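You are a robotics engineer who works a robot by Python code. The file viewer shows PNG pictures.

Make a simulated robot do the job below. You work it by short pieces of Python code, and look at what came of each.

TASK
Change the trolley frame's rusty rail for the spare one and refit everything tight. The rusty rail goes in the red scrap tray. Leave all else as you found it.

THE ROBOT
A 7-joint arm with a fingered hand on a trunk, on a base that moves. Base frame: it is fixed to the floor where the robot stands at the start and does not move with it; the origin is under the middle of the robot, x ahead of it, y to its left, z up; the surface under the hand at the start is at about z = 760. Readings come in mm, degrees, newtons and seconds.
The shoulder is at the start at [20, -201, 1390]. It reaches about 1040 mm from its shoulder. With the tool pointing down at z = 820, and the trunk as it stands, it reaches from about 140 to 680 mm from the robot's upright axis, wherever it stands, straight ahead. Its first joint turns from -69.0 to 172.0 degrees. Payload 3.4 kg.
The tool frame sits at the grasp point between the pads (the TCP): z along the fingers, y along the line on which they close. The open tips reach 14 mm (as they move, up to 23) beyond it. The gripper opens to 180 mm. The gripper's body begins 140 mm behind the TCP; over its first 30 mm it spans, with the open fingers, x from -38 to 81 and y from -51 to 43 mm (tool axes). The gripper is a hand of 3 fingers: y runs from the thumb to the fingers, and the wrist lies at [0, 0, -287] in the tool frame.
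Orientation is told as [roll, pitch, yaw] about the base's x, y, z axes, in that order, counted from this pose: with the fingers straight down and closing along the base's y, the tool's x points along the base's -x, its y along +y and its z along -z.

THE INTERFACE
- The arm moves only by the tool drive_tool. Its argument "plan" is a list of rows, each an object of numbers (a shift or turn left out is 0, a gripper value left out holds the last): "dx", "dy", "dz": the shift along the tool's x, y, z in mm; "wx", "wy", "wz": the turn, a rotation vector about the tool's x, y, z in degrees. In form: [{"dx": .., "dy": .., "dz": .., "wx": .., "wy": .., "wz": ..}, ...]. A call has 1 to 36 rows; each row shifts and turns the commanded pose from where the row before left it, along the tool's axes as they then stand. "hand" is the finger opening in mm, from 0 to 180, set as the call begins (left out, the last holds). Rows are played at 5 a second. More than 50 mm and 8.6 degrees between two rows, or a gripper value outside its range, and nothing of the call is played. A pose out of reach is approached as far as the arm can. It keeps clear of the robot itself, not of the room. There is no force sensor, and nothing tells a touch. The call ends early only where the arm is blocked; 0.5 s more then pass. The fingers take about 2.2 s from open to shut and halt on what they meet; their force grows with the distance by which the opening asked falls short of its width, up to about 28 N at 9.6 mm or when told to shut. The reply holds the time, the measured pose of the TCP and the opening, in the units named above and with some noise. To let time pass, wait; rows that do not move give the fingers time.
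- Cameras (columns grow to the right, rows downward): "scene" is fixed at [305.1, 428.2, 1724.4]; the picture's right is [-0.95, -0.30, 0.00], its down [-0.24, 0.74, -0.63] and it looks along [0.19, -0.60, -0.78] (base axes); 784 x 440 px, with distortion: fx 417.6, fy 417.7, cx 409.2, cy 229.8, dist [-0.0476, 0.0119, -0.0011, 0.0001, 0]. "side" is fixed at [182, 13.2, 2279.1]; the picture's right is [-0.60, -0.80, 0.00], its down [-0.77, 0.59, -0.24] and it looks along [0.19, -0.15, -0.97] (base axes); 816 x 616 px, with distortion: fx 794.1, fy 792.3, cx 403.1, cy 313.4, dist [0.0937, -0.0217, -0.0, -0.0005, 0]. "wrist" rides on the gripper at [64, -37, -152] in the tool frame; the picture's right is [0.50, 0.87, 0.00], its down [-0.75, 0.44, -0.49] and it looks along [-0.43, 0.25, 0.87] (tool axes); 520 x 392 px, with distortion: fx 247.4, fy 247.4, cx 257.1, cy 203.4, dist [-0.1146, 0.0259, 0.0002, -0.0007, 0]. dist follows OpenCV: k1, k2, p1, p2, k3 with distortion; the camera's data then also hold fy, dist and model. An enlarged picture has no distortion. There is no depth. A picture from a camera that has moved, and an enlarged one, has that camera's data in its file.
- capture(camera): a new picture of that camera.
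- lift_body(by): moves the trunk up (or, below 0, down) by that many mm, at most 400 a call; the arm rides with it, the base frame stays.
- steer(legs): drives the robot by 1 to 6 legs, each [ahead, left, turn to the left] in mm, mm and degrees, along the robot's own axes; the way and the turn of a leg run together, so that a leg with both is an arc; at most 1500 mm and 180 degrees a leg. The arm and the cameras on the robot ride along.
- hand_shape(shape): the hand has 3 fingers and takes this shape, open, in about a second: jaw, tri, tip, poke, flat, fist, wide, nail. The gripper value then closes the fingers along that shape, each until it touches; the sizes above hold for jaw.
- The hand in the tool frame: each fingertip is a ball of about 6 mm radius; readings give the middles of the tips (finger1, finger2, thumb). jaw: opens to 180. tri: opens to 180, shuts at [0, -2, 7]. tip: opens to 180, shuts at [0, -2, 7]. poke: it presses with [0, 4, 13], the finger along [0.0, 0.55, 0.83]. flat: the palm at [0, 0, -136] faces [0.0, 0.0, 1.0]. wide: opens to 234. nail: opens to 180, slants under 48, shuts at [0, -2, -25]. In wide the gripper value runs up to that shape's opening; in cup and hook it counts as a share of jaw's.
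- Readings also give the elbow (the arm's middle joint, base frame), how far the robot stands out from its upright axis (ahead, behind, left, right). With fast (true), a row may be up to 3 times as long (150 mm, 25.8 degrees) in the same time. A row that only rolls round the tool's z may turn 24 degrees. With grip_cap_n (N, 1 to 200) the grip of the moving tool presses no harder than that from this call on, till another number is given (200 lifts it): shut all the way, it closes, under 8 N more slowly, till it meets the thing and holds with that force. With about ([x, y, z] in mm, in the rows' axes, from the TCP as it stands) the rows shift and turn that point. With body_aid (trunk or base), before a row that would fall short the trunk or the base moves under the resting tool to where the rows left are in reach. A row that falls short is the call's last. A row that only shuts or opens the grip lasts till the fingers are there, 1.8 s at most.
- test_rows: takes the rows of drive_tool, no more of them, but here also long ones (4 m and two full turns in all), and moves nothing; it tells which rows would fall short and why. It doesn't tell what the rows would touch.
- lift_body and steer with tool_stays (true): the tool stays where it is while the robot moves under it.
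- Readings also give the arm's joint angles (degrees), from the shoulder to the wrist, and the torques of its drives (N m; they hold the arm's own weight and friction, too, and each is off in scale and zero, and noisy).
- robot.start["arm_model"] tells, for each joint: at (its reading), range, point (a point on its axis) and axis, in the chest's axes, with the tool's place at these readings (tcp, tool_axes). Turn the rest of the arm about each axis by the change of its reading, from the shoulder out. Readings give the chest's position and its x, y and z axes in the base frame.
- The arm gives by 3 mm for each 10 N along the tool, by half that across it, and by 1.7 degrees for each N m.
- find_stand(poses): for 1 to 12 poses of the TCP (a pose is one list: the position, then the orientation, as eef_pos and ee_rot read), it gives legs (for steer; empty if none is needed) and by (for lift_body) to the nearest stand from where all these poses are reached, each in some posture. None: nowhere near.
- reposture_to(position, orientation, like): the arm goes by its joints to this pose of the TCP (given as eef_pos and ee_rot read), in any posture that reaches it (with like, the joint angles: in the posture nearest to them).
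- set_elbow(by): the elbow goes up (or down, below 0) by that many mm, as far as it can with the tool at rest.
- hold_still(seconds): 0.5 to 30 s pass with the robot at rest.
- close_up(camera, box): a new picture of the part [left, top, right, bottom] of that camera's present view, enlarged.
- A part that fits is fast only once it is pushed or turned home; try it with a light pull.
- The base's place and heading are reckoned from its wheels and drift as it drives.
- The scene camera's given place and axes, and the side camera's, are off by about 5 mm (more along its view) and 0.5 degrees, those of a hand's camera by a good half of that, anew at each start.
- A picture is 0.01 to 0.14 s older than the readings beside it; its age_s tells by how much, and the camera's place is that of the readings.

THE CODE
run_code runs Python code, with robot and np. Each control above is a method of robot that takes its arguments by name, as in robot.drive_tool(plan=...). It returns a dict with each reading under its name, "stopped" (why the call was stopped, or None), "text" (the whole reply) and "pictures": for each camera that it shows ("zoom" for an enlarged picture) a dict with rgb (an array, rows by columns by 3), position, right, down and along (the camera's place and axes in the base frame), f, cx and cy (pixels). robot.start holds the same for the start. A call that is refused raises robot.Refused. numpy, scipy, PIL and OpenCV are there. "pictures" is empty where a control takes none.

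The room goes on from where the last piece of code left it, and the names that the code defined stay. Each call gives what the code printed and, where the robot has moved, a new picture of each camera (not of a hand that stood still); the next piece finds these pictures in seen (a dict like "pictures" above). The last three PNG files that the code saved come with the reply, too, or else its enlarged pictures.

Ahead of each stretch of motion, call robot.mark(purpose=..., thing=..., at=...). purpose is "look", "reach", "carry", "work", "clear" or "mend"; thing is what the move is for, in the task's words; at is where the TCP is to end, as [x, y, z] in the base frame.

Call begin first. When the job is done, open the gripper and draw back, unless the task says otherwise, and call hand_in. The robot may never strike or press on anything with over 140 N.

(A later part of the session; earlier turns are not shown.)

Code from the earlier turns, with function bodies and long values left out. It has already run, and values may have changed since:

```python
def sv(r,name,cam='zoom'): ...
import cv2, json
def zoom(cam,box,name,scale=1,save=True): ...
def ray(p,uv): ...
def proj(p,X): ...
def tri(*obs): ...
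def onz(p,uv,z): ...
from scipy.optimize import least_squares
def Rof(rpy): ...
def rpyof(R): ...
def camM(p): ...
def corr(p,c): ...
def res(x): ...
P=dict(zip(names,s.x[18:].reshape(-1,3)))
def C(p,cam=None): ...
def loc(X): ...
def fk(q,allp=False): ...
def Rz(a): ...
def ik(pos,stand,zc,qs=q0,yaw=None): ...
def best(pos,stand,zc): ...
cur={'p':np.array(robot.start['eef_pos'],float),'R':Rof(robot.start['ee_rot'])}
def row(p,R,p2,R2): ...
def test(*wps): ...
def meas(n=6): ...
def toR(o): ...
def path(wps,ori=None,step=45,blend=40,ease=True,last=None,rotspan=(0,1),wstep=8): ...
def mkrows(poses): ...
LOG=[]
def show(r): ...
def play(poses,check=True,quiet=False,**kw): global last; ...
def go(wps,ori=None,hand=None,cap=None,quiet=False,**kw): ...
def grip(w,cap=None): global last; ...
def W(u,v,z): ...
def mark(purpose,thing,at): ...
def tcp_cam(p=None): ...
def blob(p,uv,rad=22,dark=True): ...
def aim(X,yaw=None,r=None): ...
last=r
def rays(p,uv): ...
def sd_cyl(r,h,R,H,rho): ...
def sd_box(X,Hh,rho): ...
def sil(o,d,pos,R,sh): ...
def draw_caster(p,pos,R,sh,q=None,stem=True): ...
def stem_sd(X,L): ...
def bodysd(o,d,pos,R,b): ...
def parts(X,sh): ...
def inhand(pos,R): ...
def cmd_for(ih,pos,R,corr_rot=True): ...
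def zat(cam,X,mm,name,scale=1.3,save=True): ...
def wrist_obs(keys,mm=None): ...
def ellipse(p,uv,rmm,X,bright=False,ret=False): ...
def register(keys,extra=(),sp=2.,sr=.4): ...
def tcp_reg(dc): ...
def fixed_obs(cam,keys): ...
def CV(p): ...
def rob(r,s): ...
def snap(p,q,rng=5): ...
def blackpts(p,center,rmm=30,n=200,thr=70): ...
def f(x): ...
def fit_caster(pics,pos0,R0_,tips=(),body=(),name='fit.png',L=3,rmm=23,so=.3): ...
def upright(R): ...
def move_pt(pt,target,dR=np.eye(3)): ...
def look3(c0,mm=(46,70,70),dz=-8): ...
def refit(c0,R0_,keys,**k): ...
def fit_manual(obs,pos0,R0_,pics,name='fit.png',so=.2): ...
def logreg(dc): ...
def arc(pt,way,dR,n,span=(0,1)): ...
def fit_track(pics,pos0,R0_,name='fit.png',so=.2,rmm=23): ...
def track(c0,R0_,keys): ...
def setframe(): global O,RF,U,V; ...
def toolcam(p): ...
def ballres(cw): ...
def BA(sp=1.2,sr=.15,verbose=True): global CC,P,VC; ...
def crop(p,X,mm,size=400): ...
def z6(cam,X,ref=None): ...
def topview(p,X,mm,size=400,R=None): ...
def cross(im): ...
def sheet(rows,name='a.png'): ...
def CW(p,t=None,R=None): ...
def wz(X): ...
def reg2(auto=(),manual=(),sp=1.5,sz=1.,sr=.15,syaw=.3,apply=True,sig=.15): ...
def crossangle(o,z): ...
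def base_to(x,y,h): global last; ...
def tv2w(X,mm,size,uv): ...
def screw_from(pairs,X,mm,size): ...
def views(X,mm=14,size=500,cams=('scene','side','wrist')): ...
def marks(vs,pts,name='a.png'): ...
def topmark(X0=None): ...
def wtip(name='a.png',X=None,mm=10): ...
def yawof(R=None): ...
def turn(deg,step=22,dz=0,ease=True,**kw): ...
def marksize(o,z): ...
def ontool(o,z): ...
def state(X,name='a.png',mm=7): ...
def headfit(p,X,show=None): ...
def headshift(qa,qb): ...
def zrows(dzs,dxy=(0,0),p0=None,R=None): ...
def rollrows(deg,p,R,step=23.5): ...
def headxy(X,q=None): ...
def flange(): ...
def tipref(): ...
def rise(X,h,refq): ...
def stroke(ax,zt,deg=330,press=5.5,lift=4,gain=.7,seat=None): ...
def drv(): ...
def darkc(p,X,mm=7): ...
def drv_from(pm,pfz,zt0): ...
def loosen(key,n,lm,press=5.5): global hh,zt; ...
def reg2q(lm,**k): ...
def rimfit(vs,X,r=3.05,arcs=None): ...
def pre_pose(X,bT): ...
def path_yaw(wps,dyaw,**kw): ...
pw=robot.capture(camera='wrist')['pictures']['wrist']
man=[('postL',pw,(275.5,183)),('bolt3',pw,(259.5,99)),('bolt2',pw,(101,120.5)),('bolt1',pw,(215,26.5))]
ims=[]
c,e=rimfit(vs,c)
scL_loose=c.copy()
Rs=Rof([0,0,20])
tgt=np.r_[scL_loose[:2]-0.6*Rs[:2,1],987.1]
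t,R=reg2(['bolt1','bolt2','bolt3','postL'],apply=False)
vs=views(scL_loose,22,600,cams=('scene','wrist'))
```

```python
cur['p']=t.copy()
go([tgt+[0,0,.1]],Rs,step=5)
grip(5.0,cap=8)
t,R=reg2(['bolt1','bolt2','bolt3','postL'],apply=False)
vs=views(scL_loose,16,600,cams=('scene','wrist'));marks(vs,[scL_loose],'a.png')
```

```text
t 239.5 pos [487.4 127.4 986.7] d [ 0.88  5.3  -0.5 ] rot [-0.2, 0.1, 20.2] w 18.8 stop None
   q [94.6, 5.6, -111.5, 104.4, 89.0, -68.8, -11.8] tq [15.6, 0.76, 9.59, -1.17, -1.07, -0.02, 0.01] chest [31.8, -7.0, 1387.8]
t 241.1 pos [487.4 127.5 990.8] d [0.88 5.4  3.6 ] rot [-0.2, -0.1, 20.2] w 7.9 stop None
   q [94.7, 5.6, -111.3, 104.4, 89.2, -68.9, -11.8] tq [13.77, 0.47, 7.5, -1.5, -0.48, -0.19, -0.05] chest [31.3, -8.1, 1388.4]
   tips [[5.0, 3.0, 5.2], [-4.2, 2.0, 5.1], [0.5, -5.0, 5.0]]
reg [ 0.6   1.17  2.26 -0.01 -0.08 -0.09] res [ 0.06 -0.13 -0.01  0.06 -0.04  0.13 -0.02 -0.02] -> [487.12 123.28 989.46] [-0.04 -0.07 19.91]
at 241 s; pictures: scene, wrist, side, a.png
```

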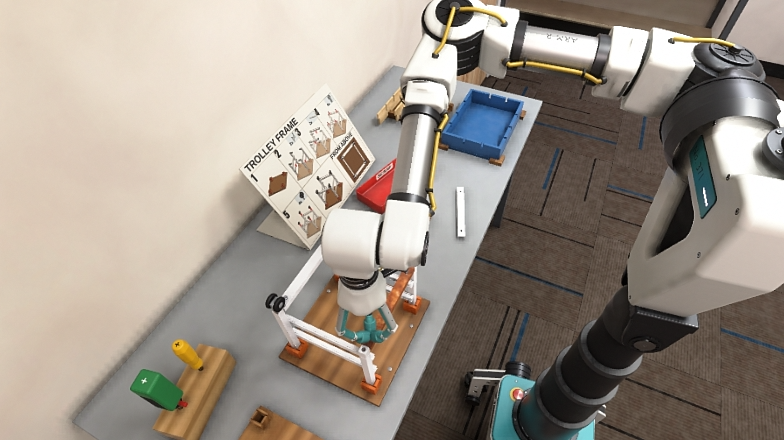

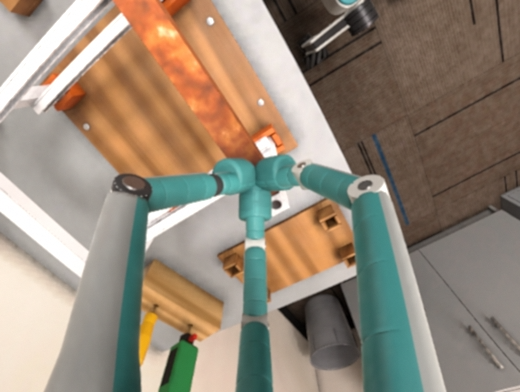

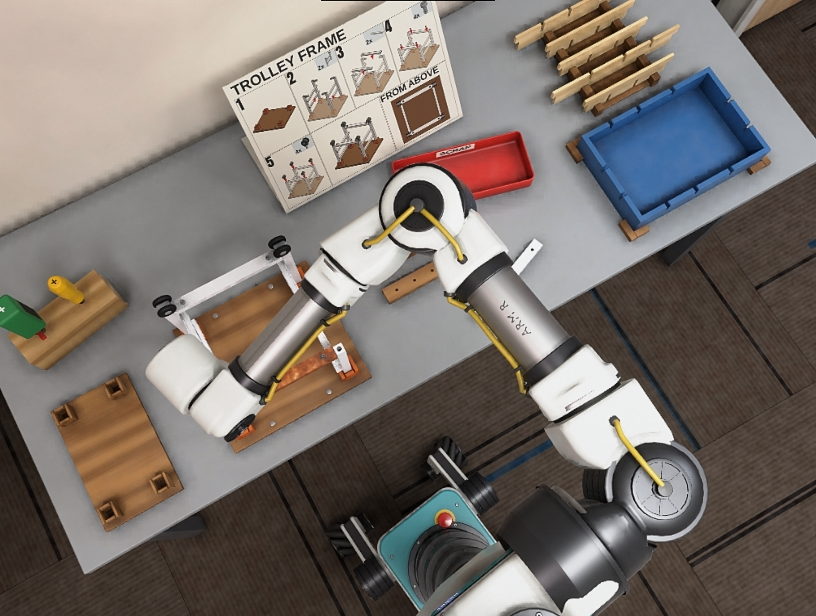

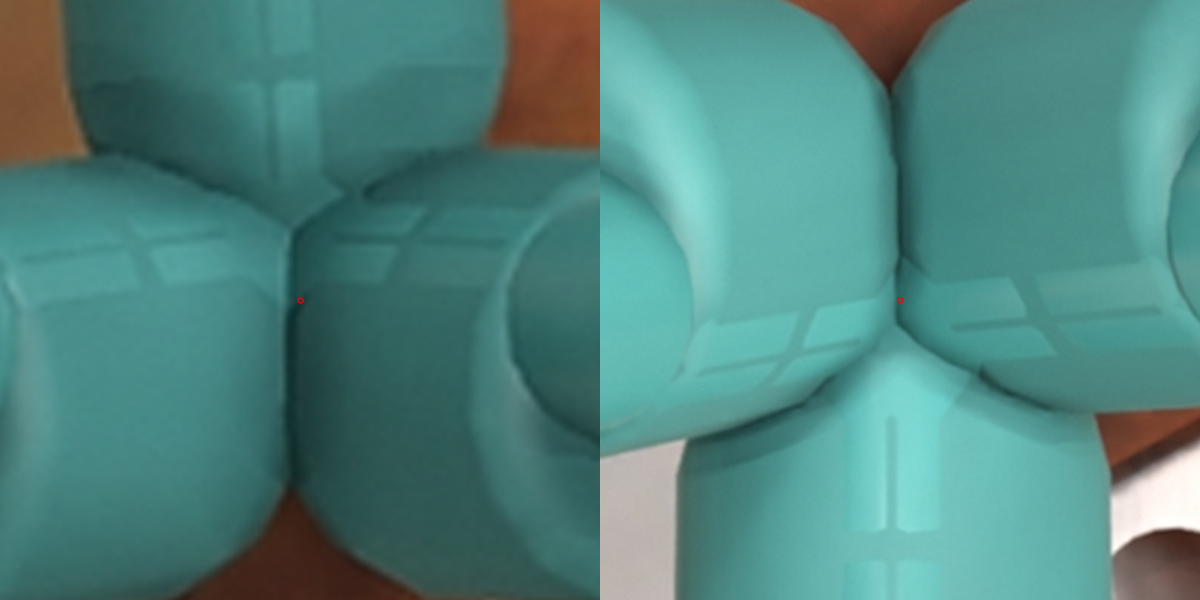

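```python
vs_closed=[vs[0],dict(vs[1])]
vs_closed[1]['position']=vs[1]['position']+(t-cur['p'])
print(tri((vs_closed[0],(291,228)),(vs_closed[1],(297,325))))
pw=robot.capture(camera='wrist')
for i in range(4):
    r=robot.capture(camera='side');print(r.get('fingertips'),r.get('gripper_width'),r.get('eef_pos'))
print([ (l['gripper_width'],l['fingertips']) for l in LOG if l['gripper_width']<32][::12])
```

```text
(array([486.09, 122.62, 990.09]), [0.01, 0.01])
None None None
None None None
None None None
None None None
[(19.8, [[12.2, 6.0, 7.5], [-17.4, 8.2, 5.7], [0.5, -5.4, 4.5]]), (29.0, [[18.4, 10.0, 6.5], [-18.3, 11.0, 6.6], [0.4, -20.7, 7.4]]), (31.5, [[13.6, 8.9, 4.4], [-12.8, 8.4, 4.5], [0.0, -17.1, 3.5]]), (31.3, [[15.0, 8.1, 4.6], [-13.1, 8.0, 5.8], [-0.3, -17.2, 3.6]]), (31.4, [[13.8, 8.6, 5.3], [-13.9, 7.2, 6.3], [-0.3, -17.2, 3.6]]), (18.8, [[13.3, 7.4, 5.9], [-12.9, 6.8, 7.5], [0.8, -15.2, 7.0]])]
at 241 s; pictures: none, as the robot has not moved
```

```python
pz=wz(scL_loose)
qo=crop(CW(pz,np.array([486.52,122.1,989.1]),Rs),scL_loose,22,600);qo['position']=qo['position']+np.array([485.96,122.52,989.97])-[486.52,122.1,989.1]
so=crop(C(z6('scene',scL_loose)),scL_loose,22,600)
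to=np.array([485.96,122.52,989.97])
def intool(X,t0): return Rs.T@(X-t0)
a,e=tri((so,(92,330)),(qo,(490,250)));print('open f2 cross',a,e,intool(a,to))
b,e=tri((vs_closed[0],(138,255)),(vs_closed[1],(436,319)));print('closed f2 cross',b,e,intool(b,t))
a,e=tri((so,(297,28)),(qo,(98,282)));print('open thumb cross',a,e,intool(a,to))
b,e=tri((vs_closed[0],(268,70)),(vs_closed[1],(193,338)));print('closed thumb cross',b,e,intool(b,t))
a,e=tri((so,(478,368)),(qo,(290,485)));print('open f1 ball',a,e,intool(a,to))
a,e=tri((so,(305,96)),(qo,(113,205)));print('open thumb ball',a,e,intool(a,to))
zoom('wrist',[170,130,340,260],'w2',2)
zoom('scene',[325,300,415,365],'s2',1)
```

```text
open f2 cross [485.95 130.53 983.28] [13.22, 13.22] [-2.73  7.53  6.69]
closed f2 cross [486.75 127.32 990.49] [6.25, 6.25] [-1.04  3.93 -1.03]
open thumb cross [490.87 108.76 996.03] [0.37, 0.37] [  0.1  -14.61  -6.06]
closed thumb cross [488.58 117.47 996.9 ] [0.18, 0.18] [ 0.62 -5.95 -7.44]
open f1 ball [479.1  128.12 998.71] [10.85, 10.85] [ 4.53  7.61 -8.74]
open thumb ball [490.95 108.41 983.7 ] [0.15, 0.15] [  0.13 -14.97   6.27]
at 241 s; pictures: w2.png, s2.png
```

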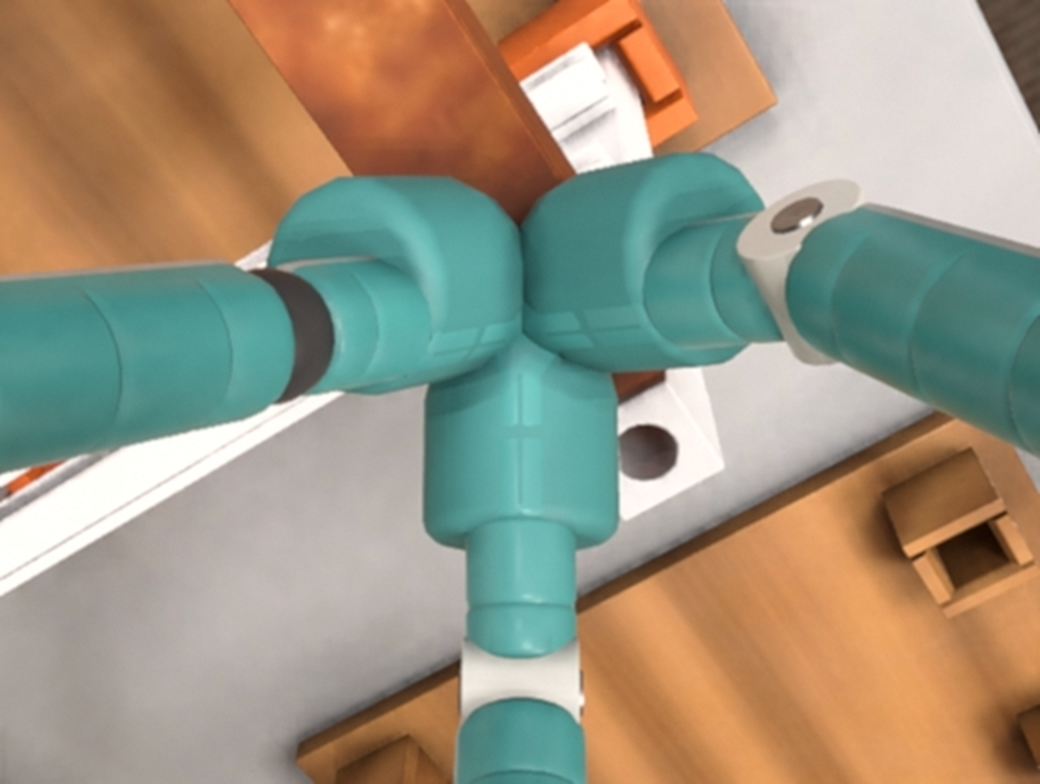

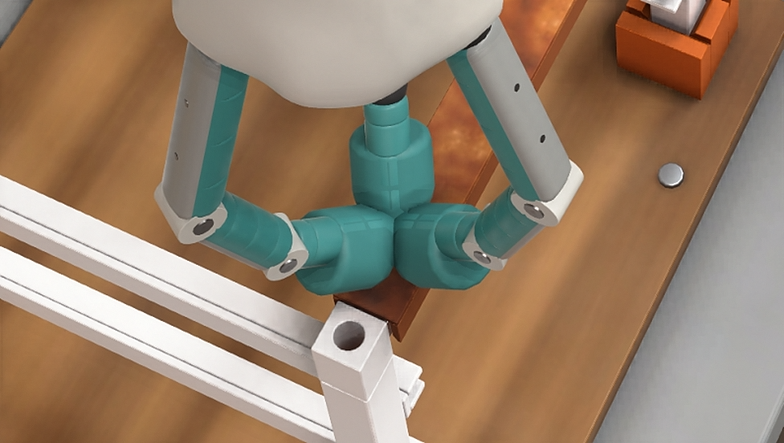

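```python
mark('mend','left screw of the rusty rail',tgt-[0,0,1.8])
grip(17)
t,R=reg2(['bolt1','bolt2','bolt3','postL'],apply=False)
vs=[crop(C(z6('scene',scL_loose)),scL_loose,16,600),crop(CW(wz(scL_loose),t,R),scL_loose,16,600)]
c,e=rimfit(vs,scL_loose);print(c,e);marks(vs,[scL_loose,c],'a.png')
```

```text
t 242.3 pos [487.6 125.5 986.8] d [ 1.08  3.4  -0.4 ] rot [-0.2, 0.1, 20.2] w 16.5 stop None
   q [94.6, 5.6, -111.5, 104.4, 89.0, -68.8, -11.8] tq [16.14, 1.62, 9.7, -0.98, -1.02, -0.03, -0.05] chest [31.4, -7.0, 1388.6]
   tips [[12.9, 7.7, 9.1], [-12.3, 8.1, 7.1], [-0.1, -15.0, 6.8]]
reg [ 0.34  0.29 -0.26 -0.01 -0.   -0.08] res [ 0.02 -0.07  0.04  0.   -0.11  0.08  0.04 -0.  ] -> [486.85 122.39 986.94] [-0.01 -0.   19.92]
[486.58 122.68 981.06] 0.06468842133224717
at 242 s; pictures: scene, wrist, side, a.png
```

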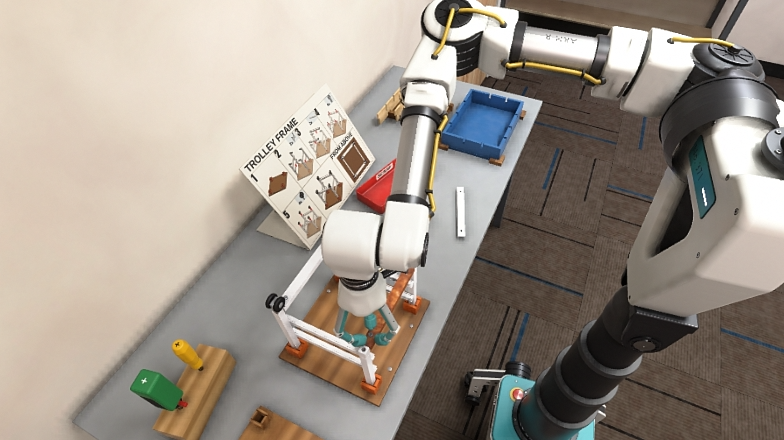

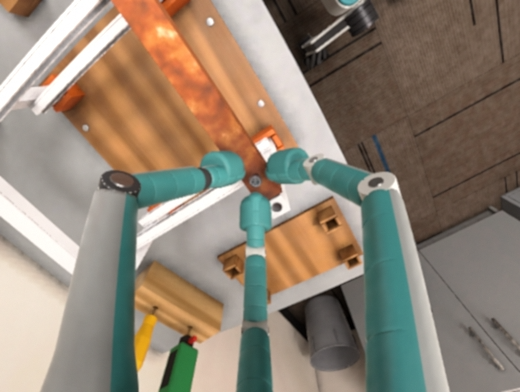

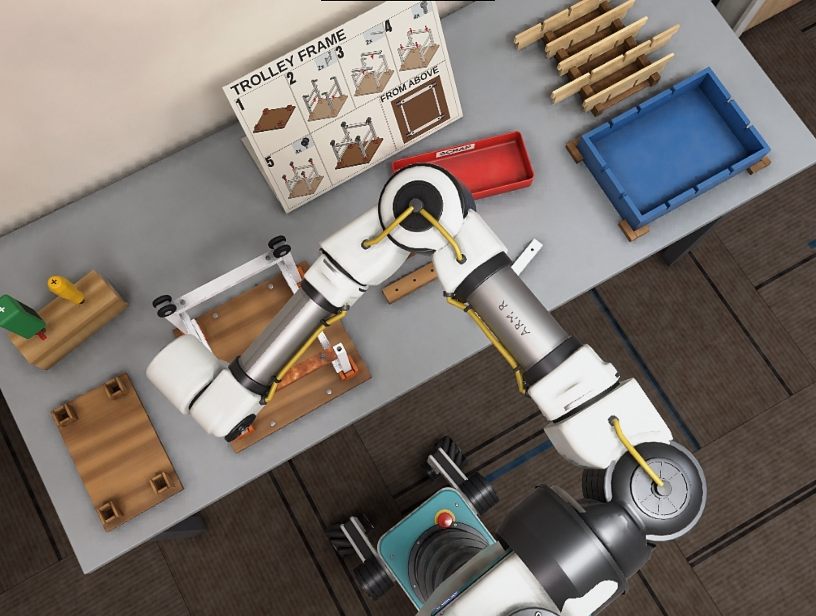

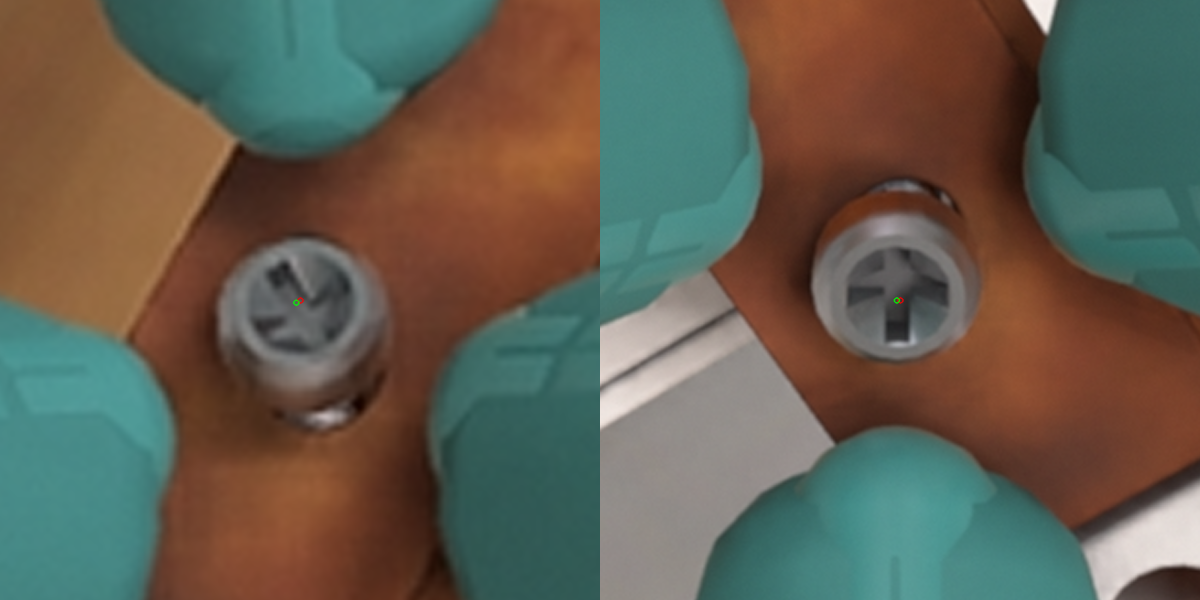

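```python
def sph(obs,c0,r=None):
    rr=[rays(p,snap(p,np.array(q,float),4)) for p,q in obs]
    def f(x): return np.concatenate([np.linalg.norm(np.cross(x[:3]-o,d),axis=1)-(r or x[3]) for o,d in rr]+[[(x[3]-6)*.01]])
    s=least_squares(f,np.r_[c0,6.]);return s.x,np.abs(s.fun).max()
w=lambda L:[(a-600,b) for a,b in L]
B={'thumb':[(vs[0],[(215,117),(235,137),(265,153),(295,158),(330,152),(365,133),(385,115)]),(vs[1],w([(754,128),(760,150),(762,180),(755,210),(740,238)]))],
   'f2':[(vs[0],[(140,355),(155,375),(170,410),(174,440),(170,470)]),(vs[1],w([(812,470),(825,455),(860,433),(895,427),(935,435),(970,460)]))],
   'f1':[(vs[0],[(470,335),(445,360),(432,390),(428,425),(432,450)]),(vs[1],w([(1034,115),(1026,145),(1025,180),(1035,215),(1060,250)]))]}
for k,o in B.items():
    x,e=sph(o,t-[0,0,7]);x6,e6=sph(o,t-[0,0,7],6);print(k,x,round(e,2),intool(x[:3],t),'| r6',x6[:3],intool(x6[:3],t),round(e6,2))
# rail hole rim as a level circle
ob=[rays(vs[0],np.array([(278,415),(295,426),(320,431),(345,426),(365,410),(380,385)],float)),rays(vs[1],np.array(w([(872,190),(890,181),(910,179),(935,186),(952,198),(962,213)]),float))]
def f(x): return np.concatenate([np.linalg.norm((o+d*((x[2]-o[2])/d[:,2])[:,None]-x[:3])[:,:2],axis=1)-x[3] for o,d in ob])
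s=least_squares(f,[486,122.8,973,3]);print('hole',s.x,np.abs(s.fun).max())
```

```text
thumb [458.87 178.6  968.15  70.17] 1.61 [ 7.07 62.39 18.78] | r6 [486.89 118.55 980.01] [ 1.28 -3.62  6.92] 2.55
f2 [429.93  55.88 963.71  93.77] 1.11 [ 76.24 -43.03  23.22] | r6 [488.71 125.16 979.82] [-2.69  1.97  7.12] 2.14
f1 [540.76 102.51 995.2   68.31] 1.45 [-43.86 -37.12  -8.26] | r6 [483.91 122.8  975.3 ] [ 2.63  1.39 11.63] 2.17
hole [485.83 122.83 972.62   3.15] 0.10915325506849172
at 242 s; pictures: none, as the robot has not moved
```

```python
g0={'f1':[12.5,7.5,7],'f2':[-12.5,7.5,7],'thumb':[0,-14.5,7]}
for k,o in B.items():
    x,e=sph(o,t+Rs@g0[k]);x6,e6=sph(o,t+Rs@g0[k],6);print(k,x,round(e,2),intool(x[:3],t),'| r6',x6[:3],intool(x6[:3],t),round(e6,2))
```

```text
thumb [491.7  108.62 980.96   5.96] 0.11 [  0.15 -14.59   5.98] | r6 [491.72 108.59 980.98] [  0.15 -14.63   5.96] 0.11
f2 [496.   133.82 980.78   6.19] 0.06 [-12.5    7.61   6.16] | r6 [495.87 133.65 980.7 ] [-12.33   7.5    6.24] 0.08
f1 [472.57 124.94 979.95   5.54] 0.27 [12.55  7.28  6.98] | r6 [472.02 125.06 980.18] [13.03  7.58  6.75] 0.26
at 242 s; pictures: none, as the robot has not moved
```

```python
cur['p']=t.copy()
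tg=np.r_[c[:2]-0.3*Rs[:2,1],984.8]
go([tg],Rs,step=5)
grip(5.0,cap=4)
t,R=reg2(['bolt1','bolt2','bolt3','postL'],apply=False)
vs=[crop(C(z6('scene',scL_loose)),scL_loose,16,600),crop(CW(wz(scL_loose),t,R),scL_loose,16,600)]
marks(vs,[scL_loose],'a.png')
```

```text
t 242.7 pos [488.6 127.9 985.9] d [1.92 5.5  1.1 ] rot [-0.2, 0.0, 20.2] w 16.5 stop None
   q [94.5, 5.6, -111.5, 104.4, 88.9, -68.7, -11.7] tq [14.61, 0.21, 8.9, -1.45, -0.72, 0.08, 0.02] chest [31.4, -7.1, 1388.6]
t 244.0 pos [487.1 126.1 985. ] d [0.42 3.7  0.2 ] rot [-0.2, 0.1, 20.2] w 7.4 stop None
   q [94.4, 5.5, -111.6, 104.3, 88.9, -68.7, -11.8] tq [15.88, 1.27, 9.15, -2.1, -1.31, -0.16, -0.01] chest [31.1, -7.0, 1388.6]
   tips [[9.1, 5.8, 7.7], [-8.2, 5.2, 6.5], [0.9, -9.0, 6.8]]
reg [-0.65  0.57  0.69 -0.02  0.03 -0.07] res [ 0.05 -0.12  0.03  0.03 -0.11  0.11  0.02 -0.  ] -> [486.03 122.97 985.49] [-0.01  0.03 19.93]
at 244 s; pictures: scene, wrist, side, a.png
```

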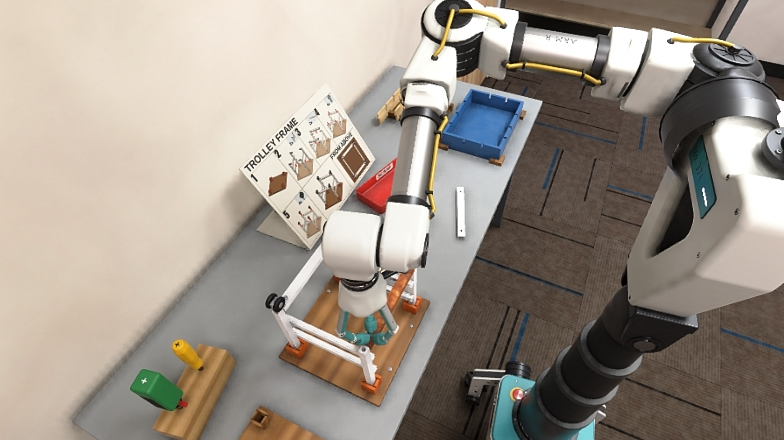

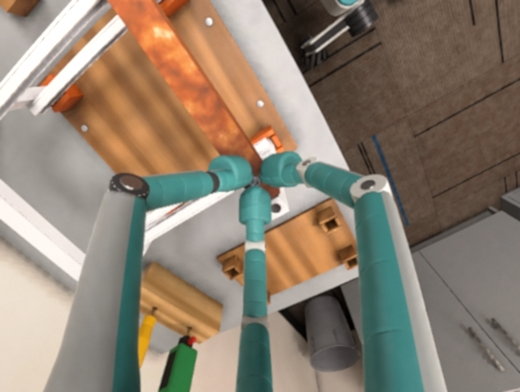

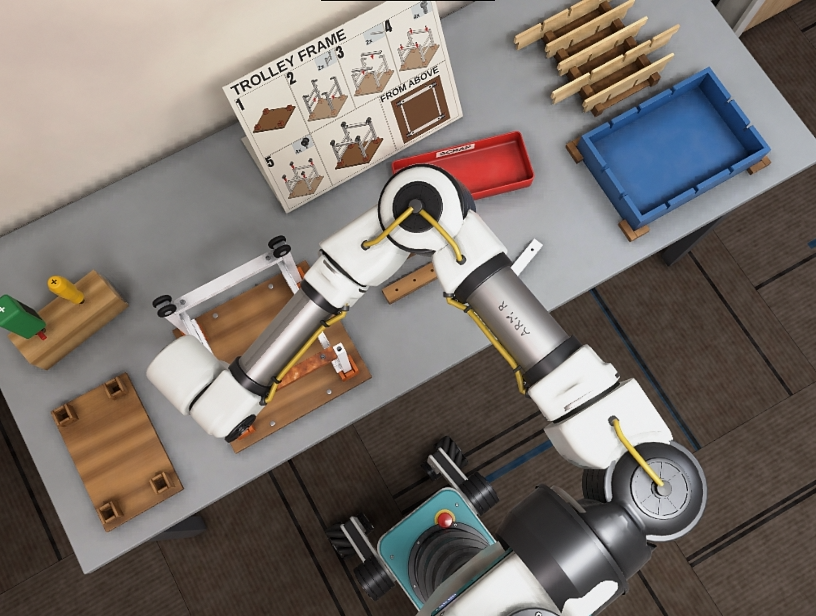

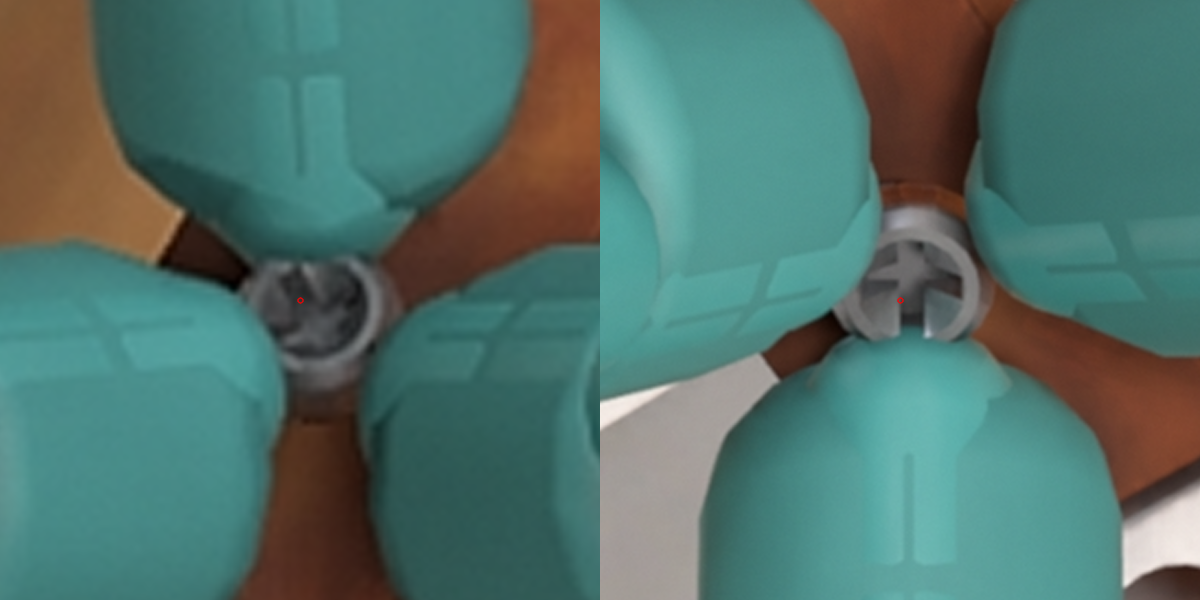

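```python
mark('carry','left screw of the rusty rail',P['sb1']+[0,0,12])
play(zrows([2,6,12,20,28,35]))
t,R=reg2(['bolt1','bolt2','bolt3','postL'],apply=False)
Xh=t-[0,0,4.3]
vs=[crop(C(z6('scene',Xh)),Xh-[0,0,5],20,600),crop(CW(wz(Xh),t,R),Xh-[0,0,5],20,600)]
c,e=rimfit(vs,Xh);print(c,e,intool(c,t));marks(vs,[c],'a.png')
```

```text
t 245.7 pos [ 486.7  125.3 1019.1] d [ 0.02  2.9  -0.7 ] rot [-0.3, 0.0, 20.2] w 7.3 stop None
   q [97.5, 6.3, -109.4, 105.8, 92.1, -70.5, -12.0] tq [16.2, 2.0, 10.13, -1.56, -0.8, -0.18, 0.0] chest [31.5, -7.0, 1388.8]
bad postL 0.96
reg [-0.17 -0.19  0.23 -0.02 -0.01 -0.08] res [ 0.07 -0.06  0.01  0.03 -0.09  0.03] -> [ 486.51  122.21 1020.03] [-0.02  0.   19.92]
[ 486.31  122.59 1014.89] 0.05853249553697326 [0.06 0.43 5.13]
at 246 s; pictures: scene, wrist, side, a.png
```

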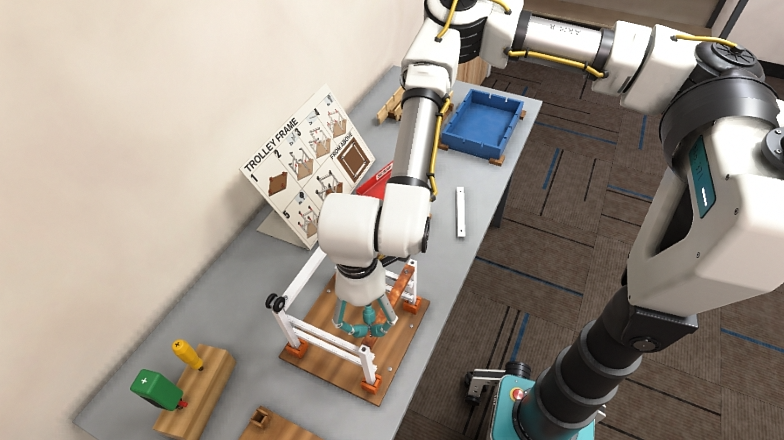

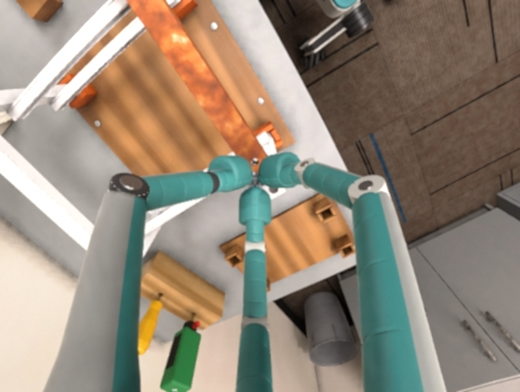

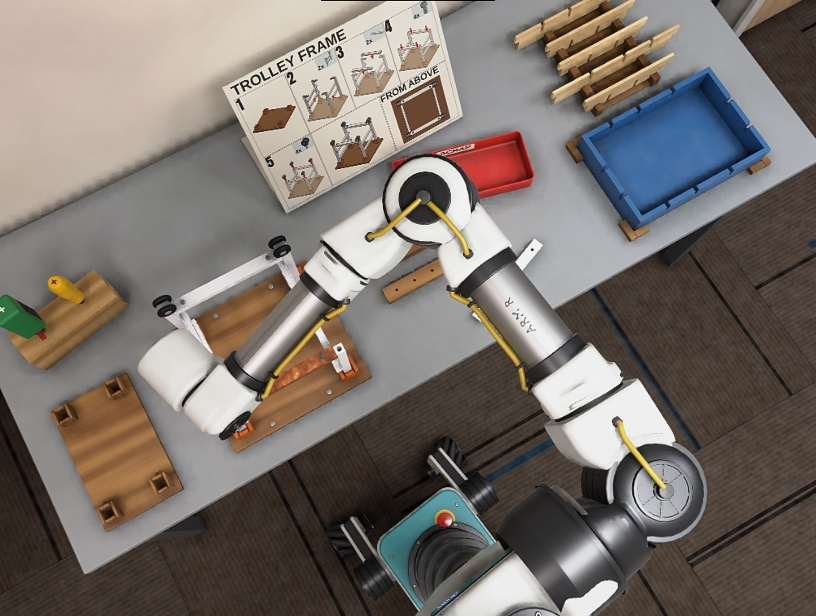

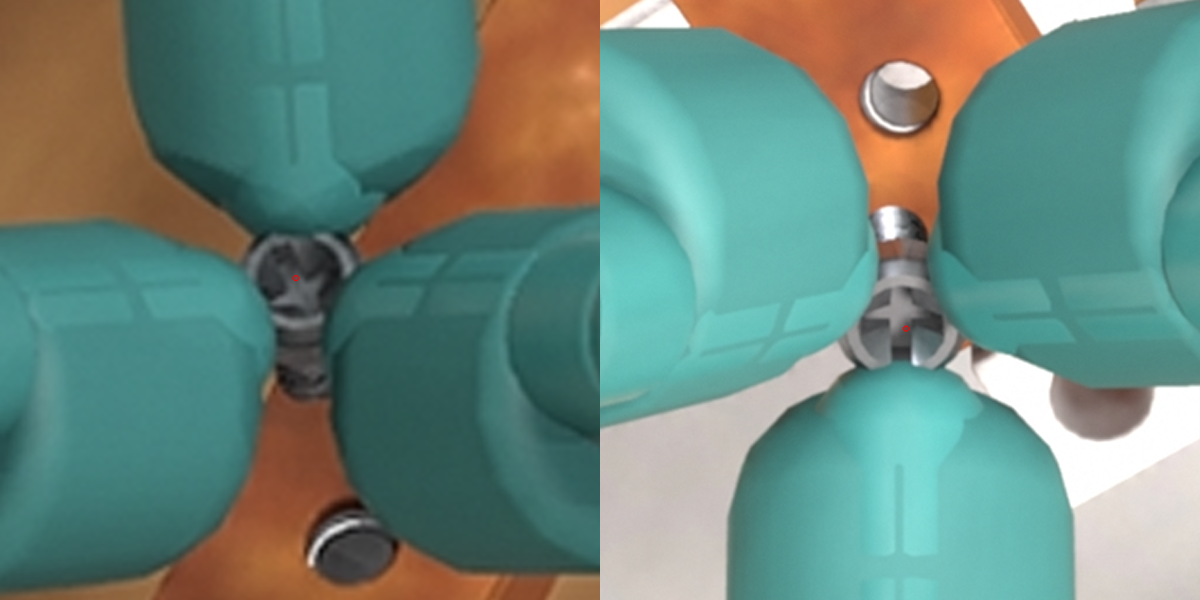

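```python
tp,e=tri((vs[0],(303,374)),(vs[1],(297,232)));print('tip',tp,e,intool(tp,t),'head->tip',tp-c)
cur['p']=t.copy()
H=np.r_[P['sb1'][:2]-0.4*Rs[:2,1],828]
go([[500,-130,1015],[H[0],H[1],930],H],Rs,step=40,blend=70)
pw=robot.capture(camera='wrist')['pictures']['wrist']
q=CW(pw)
for k in ['sb1','sb2','sb3','sb4','cb2','cb4','sp1','sp2','bolt1','bolt2']: print(k,proj(q,P[k]))
```

```text
tip [487.12 122.11 998.68] [0.3, 0.3] [-0.54 -0.3  21.35] head->tip [  0.81  -0.47 -16.21]
t 249.4 pos [ 530.9 -231.6  828.8] d [2.08 5.2  0.8 ] rot [-0.2, 0.2, 20.3] w 7.7 stop None
   q [81.4, 44.9, -122.9, 105.6, 70.2, -55.4, -41.0] tq [13.74, 1.26, 8.15, 1.03, -0.93, 0.02, 0.03] chest [30.8, -12.5, 1392.4]
sb1 [255.48 163.13]
sb2 [228.19 122.9 ]
sb3 [197.13  77.55]
sb4 [162.49  27.4 ]
cb2 [167.58 180.44]
cb4 [59.65 52.48]
sp1 [305.29 -98.99]
sp2 [ -579.06 -2051.64]
bolt1 [430.41 259.2 ]
bolt2 [258.19 330.99]
at 249 s; pictures: scene, wrist, side
```

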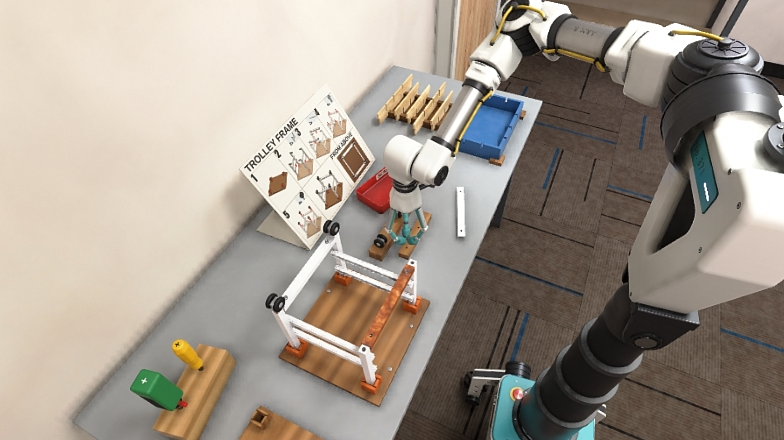

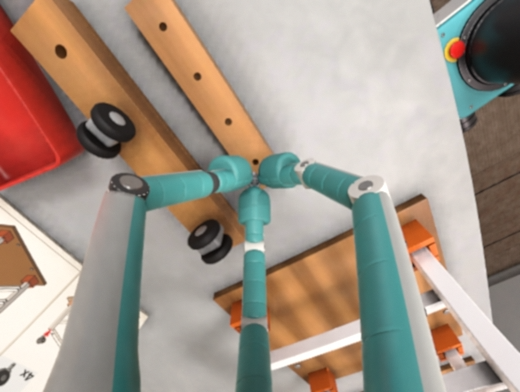

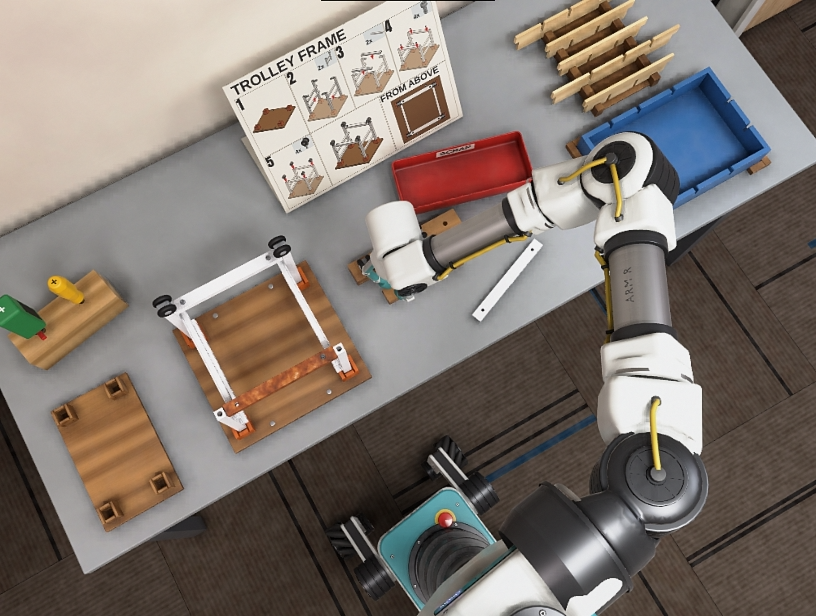

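```python
t,R=reg2(['sb1','sb2','sb3','sb4','cb4'],apply=False)
Xh=t-[0,0,5.1]
vs=[crop(C(z6('scene',Xh)),Xh-[0,0,12],22,600),crop(CW(wz(Xh),t,R),Xh-[0,0,12],22,600)]
c,e=rimfit(vs,Xh);print(c,e,intool(c,t))
marks(vs,[t+Rs@[.06,.43,5.13],t+Rs@[-.54,-.3,21.35],P['sb1']],'a.png')
ims=[]
for k in ['sb1','sb2','sb3']:
    q=crop(CW(wz(P[k]),t,R),P[k],6,400);im=np.clip((q['rgb']/255.)**.55*255*1.2,0,255).astype(np.uint8);ims.append(im)
sheet([ims],'b.png')
```

```text
reg [ 0.38  0.61  0.91 -0.15 -0.07 -0.  ] res [-0.07 -0.06  0.05 -0.01  0.07  0.06  0.04 -0.   -0.08  0.02] -> [ 529.2  -236.19  828.91] [-0.16 -0.02 20.  ]
[ 529.54 -236.3   824.01] 0.05676332662753092 [-0.28 -0.22  4.89]
at 249 s; pictures: a.png, b.png
```

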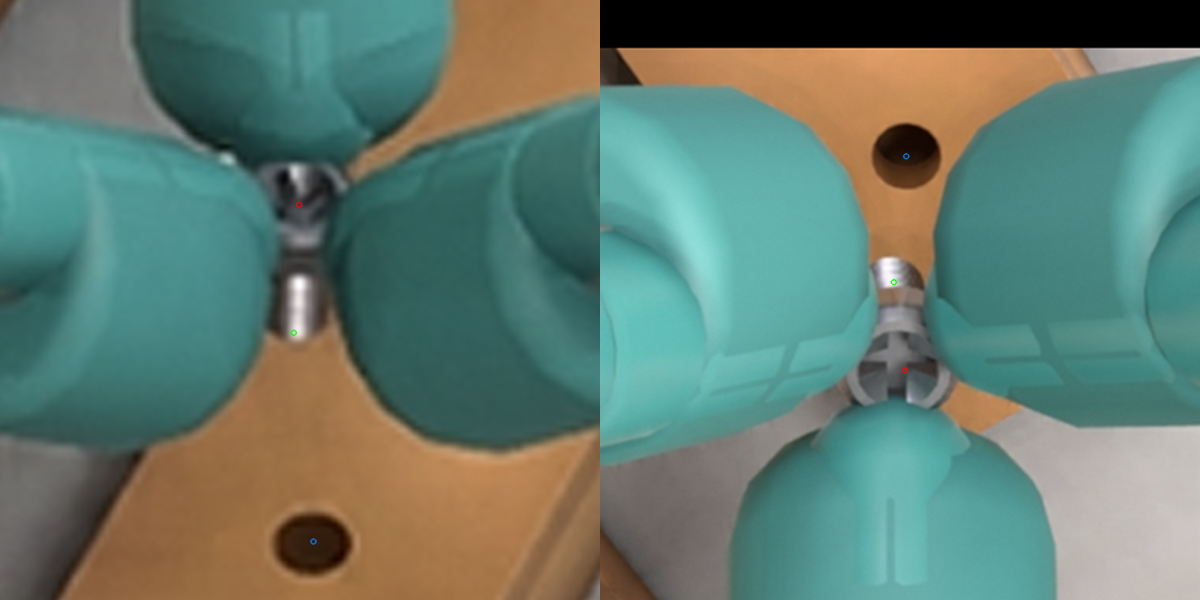

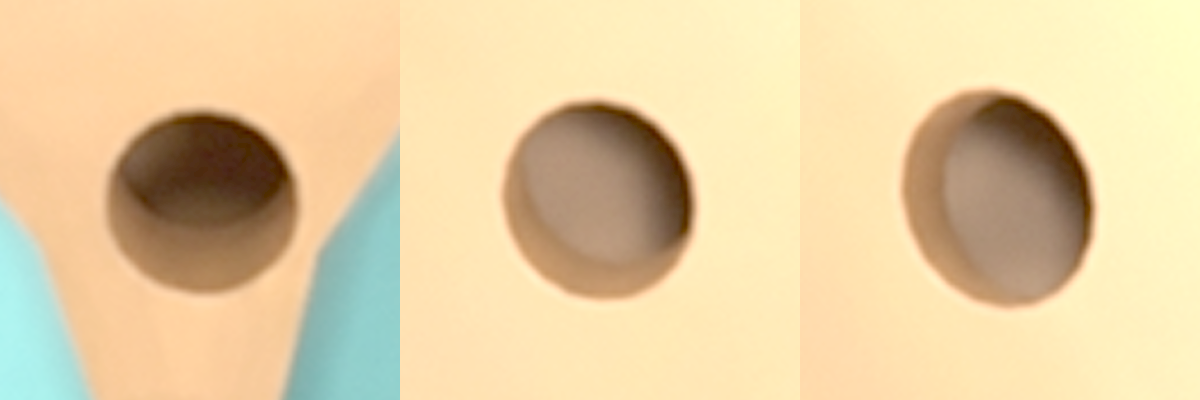

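```python
tp,e=tri((vs[0],(298,321)),(vs[1],(295,282)));print('tip',tp,e,intool(tp,t),'head->tip',tp-c)
q=crop(CW(wz(P['sb1']),t,R),P['sb1'],6,400)
for d in (5,5.5,6,6.5):
    a=np.linspace(0,2*np.pi,60);print(d,proj(q,P['sb1']+np.c_[2.9*np.cos(a),2.9*np.sin(a),0*a-d])[:,1].max())
a=np.linspace(0,2*np.pi,60);print('top',proj(q,P['sb1']+np.c_[2.9*np.cos(a),2.9*np.sin(a),0*a])[:,1].max())
cur['p']=t.copy()
off=tp-t
tg=P['sb1']+[0,0,1.8]-off
go([np.r_[tg[:2],tg[2]+10],tg],Rs,step=10,blend=6)
t,R=reg2(['sb2','sb3','sb4','cb4'],apply=False)
vs=[crop(C(z6('scene',P['sb1'])),P['sb1']+[0,0,5],12,600),crop(CW(wz(P['sb1']),t,R),P['sb1']+[0,0,5],12,600)]
marks(vs,[t+off,P['sb1']],'a.png');print('tip',t+off)
```

```text
tip [ 529.49 -236.52  808.61] [0.03, 0.03] [-0.16 -0.41 20.3 ] head->tip [ -0.05  -0.22 -15.4 ]
5 234.67686578827443
5.5 229.10121523261432
6 223.54806118585816
6.5 218.01726776951705
top 291.70137603466833
t 250.7 pos [ 530.2 -233.1  804.2] d [ 1.81  3.   -0.05] rot [-0.2, 0.2, 20.3] w 7.4 stop None
   q [78.6, 43.6, -123.0, 102.6, 68.9, -53.5, -41.1] tq [13.72, 2.01, 8.45, 0.47, -0.88, 0.01, 0.01] chest [30.8, -12.4, 1392.4]
reg [ 0.32 -0.5   0.08 -0.05 -0.05  0.01] res [-0.05 -0.05  0.03  0.01  0.05  0.01 -0.04  0.02] -> [ 528.71 -236.6   804.34] [-0.06 -0.03 20.01]
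tip [ 529.   -236.93  784.04]
at 251 s; pictures: scene, wrist, side, a.png
```

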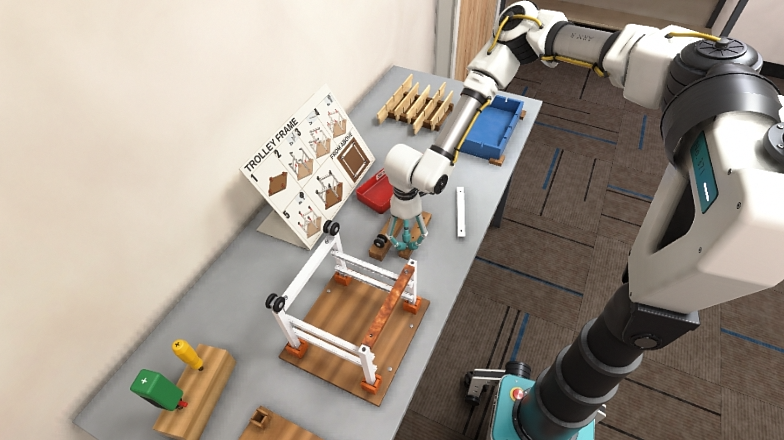

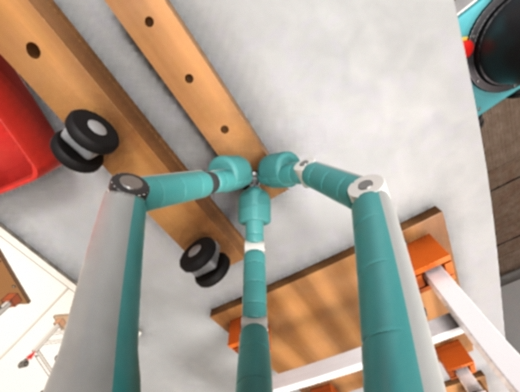

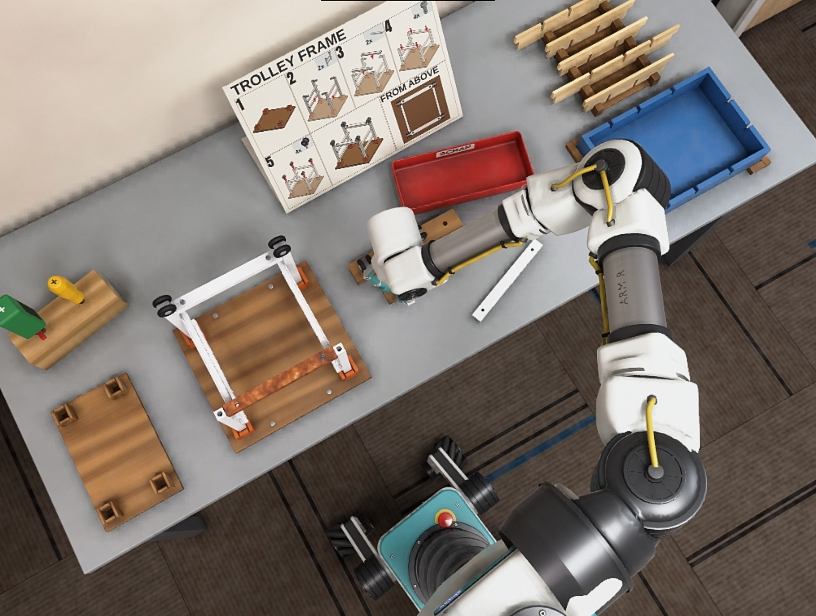

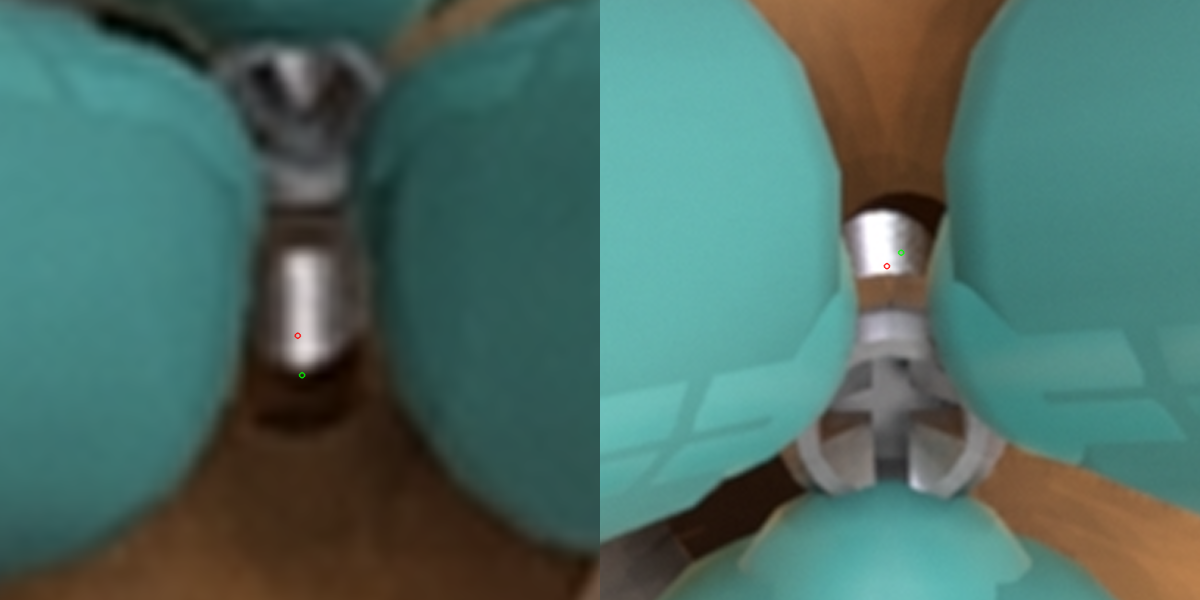

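```python
cur['p']=t.copy()
d=(P['sb1']-(t+off))[:2]
p0=cur['p'].copy()
play([(p0+np.r_[d,-1],Rs),(p0+np.r_[d,-3.5],Rs),(p0+np.r_[d,-6],Rs),(p0+np.r_[d,-7.6],Rs)])
mark('clear','left screw',cur['p']+[0,0,40])
grip(18)
t,R=reg2(['sb2','sb3','sb4','cb4'],apply=False)
X=P['sb1']+[0,0,9.6]
vs=[crop(C(z6('scene',X)),X,14,600),crop(CW(wz(X),t,R),X,14,600)]
c,e=rimfit(vs,X);print(c,e,c-P['sb1']);marks(vs,[c,P['sb1']],'a.png')
Xr=P['scR']+[.2,0,4.1];v2=views(Xr,9,500,cams=('scene','side'));c2,e=rimfit(v2,Xr);print(c2,e);marks(v2,[c2],'b.png')
```

```text
t 251.9 pos [ 530.4 -232.5  796.2] d [ 2.01  3.6  -0.54] rot [-0.2, 0.2, 20.3] w 7.0 stop None
   q [77.8, 43.1, -123.0, 101.8, 68.5, -53.0, -41.1] tq [13.67, 1.97, 8.01, 0.74, -0.89, -0.02, 0.03] chest [30.8, -12.4, 1392.4]
t 253.3 pos [ 530.1 -232.2  796. ] d [ 1.71  3.9  -0.74] rot [-0.3, 0.1, 20.2] w 20.0 stop None
   q [77.7, 43.1, -123.0, 101.8, 68.4, -53.0, -41.0] tq [14.19, 2.69, 8.0, 1.02, -0.8, -0.09, -0.02] chest [30.8, -12.4, 1392.4]
   tips [[12.6, 7.2, 7.5], [-12.9, 7.1, 7.6], [0.9, -14.7, 6.5]]
reg [-0.03  0.11 -0.01 -0.06 -0.07  0.02] res [-0.03 -0.07  0.04 -0.01  0.04  0.05 -0.04  0.01] -> [ 528.37 -235.99  796.73] [-0.08 -0.04 20.02]
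[ 529.57 -236.86  792.11] 0.0903349098311228 [ 0.89 -0.43  9.95]
[464.65 -36.33 981.2 ] 0.08324363700909498
at 253 s; pictures: scene, wrist, side, a.png, b.png
```

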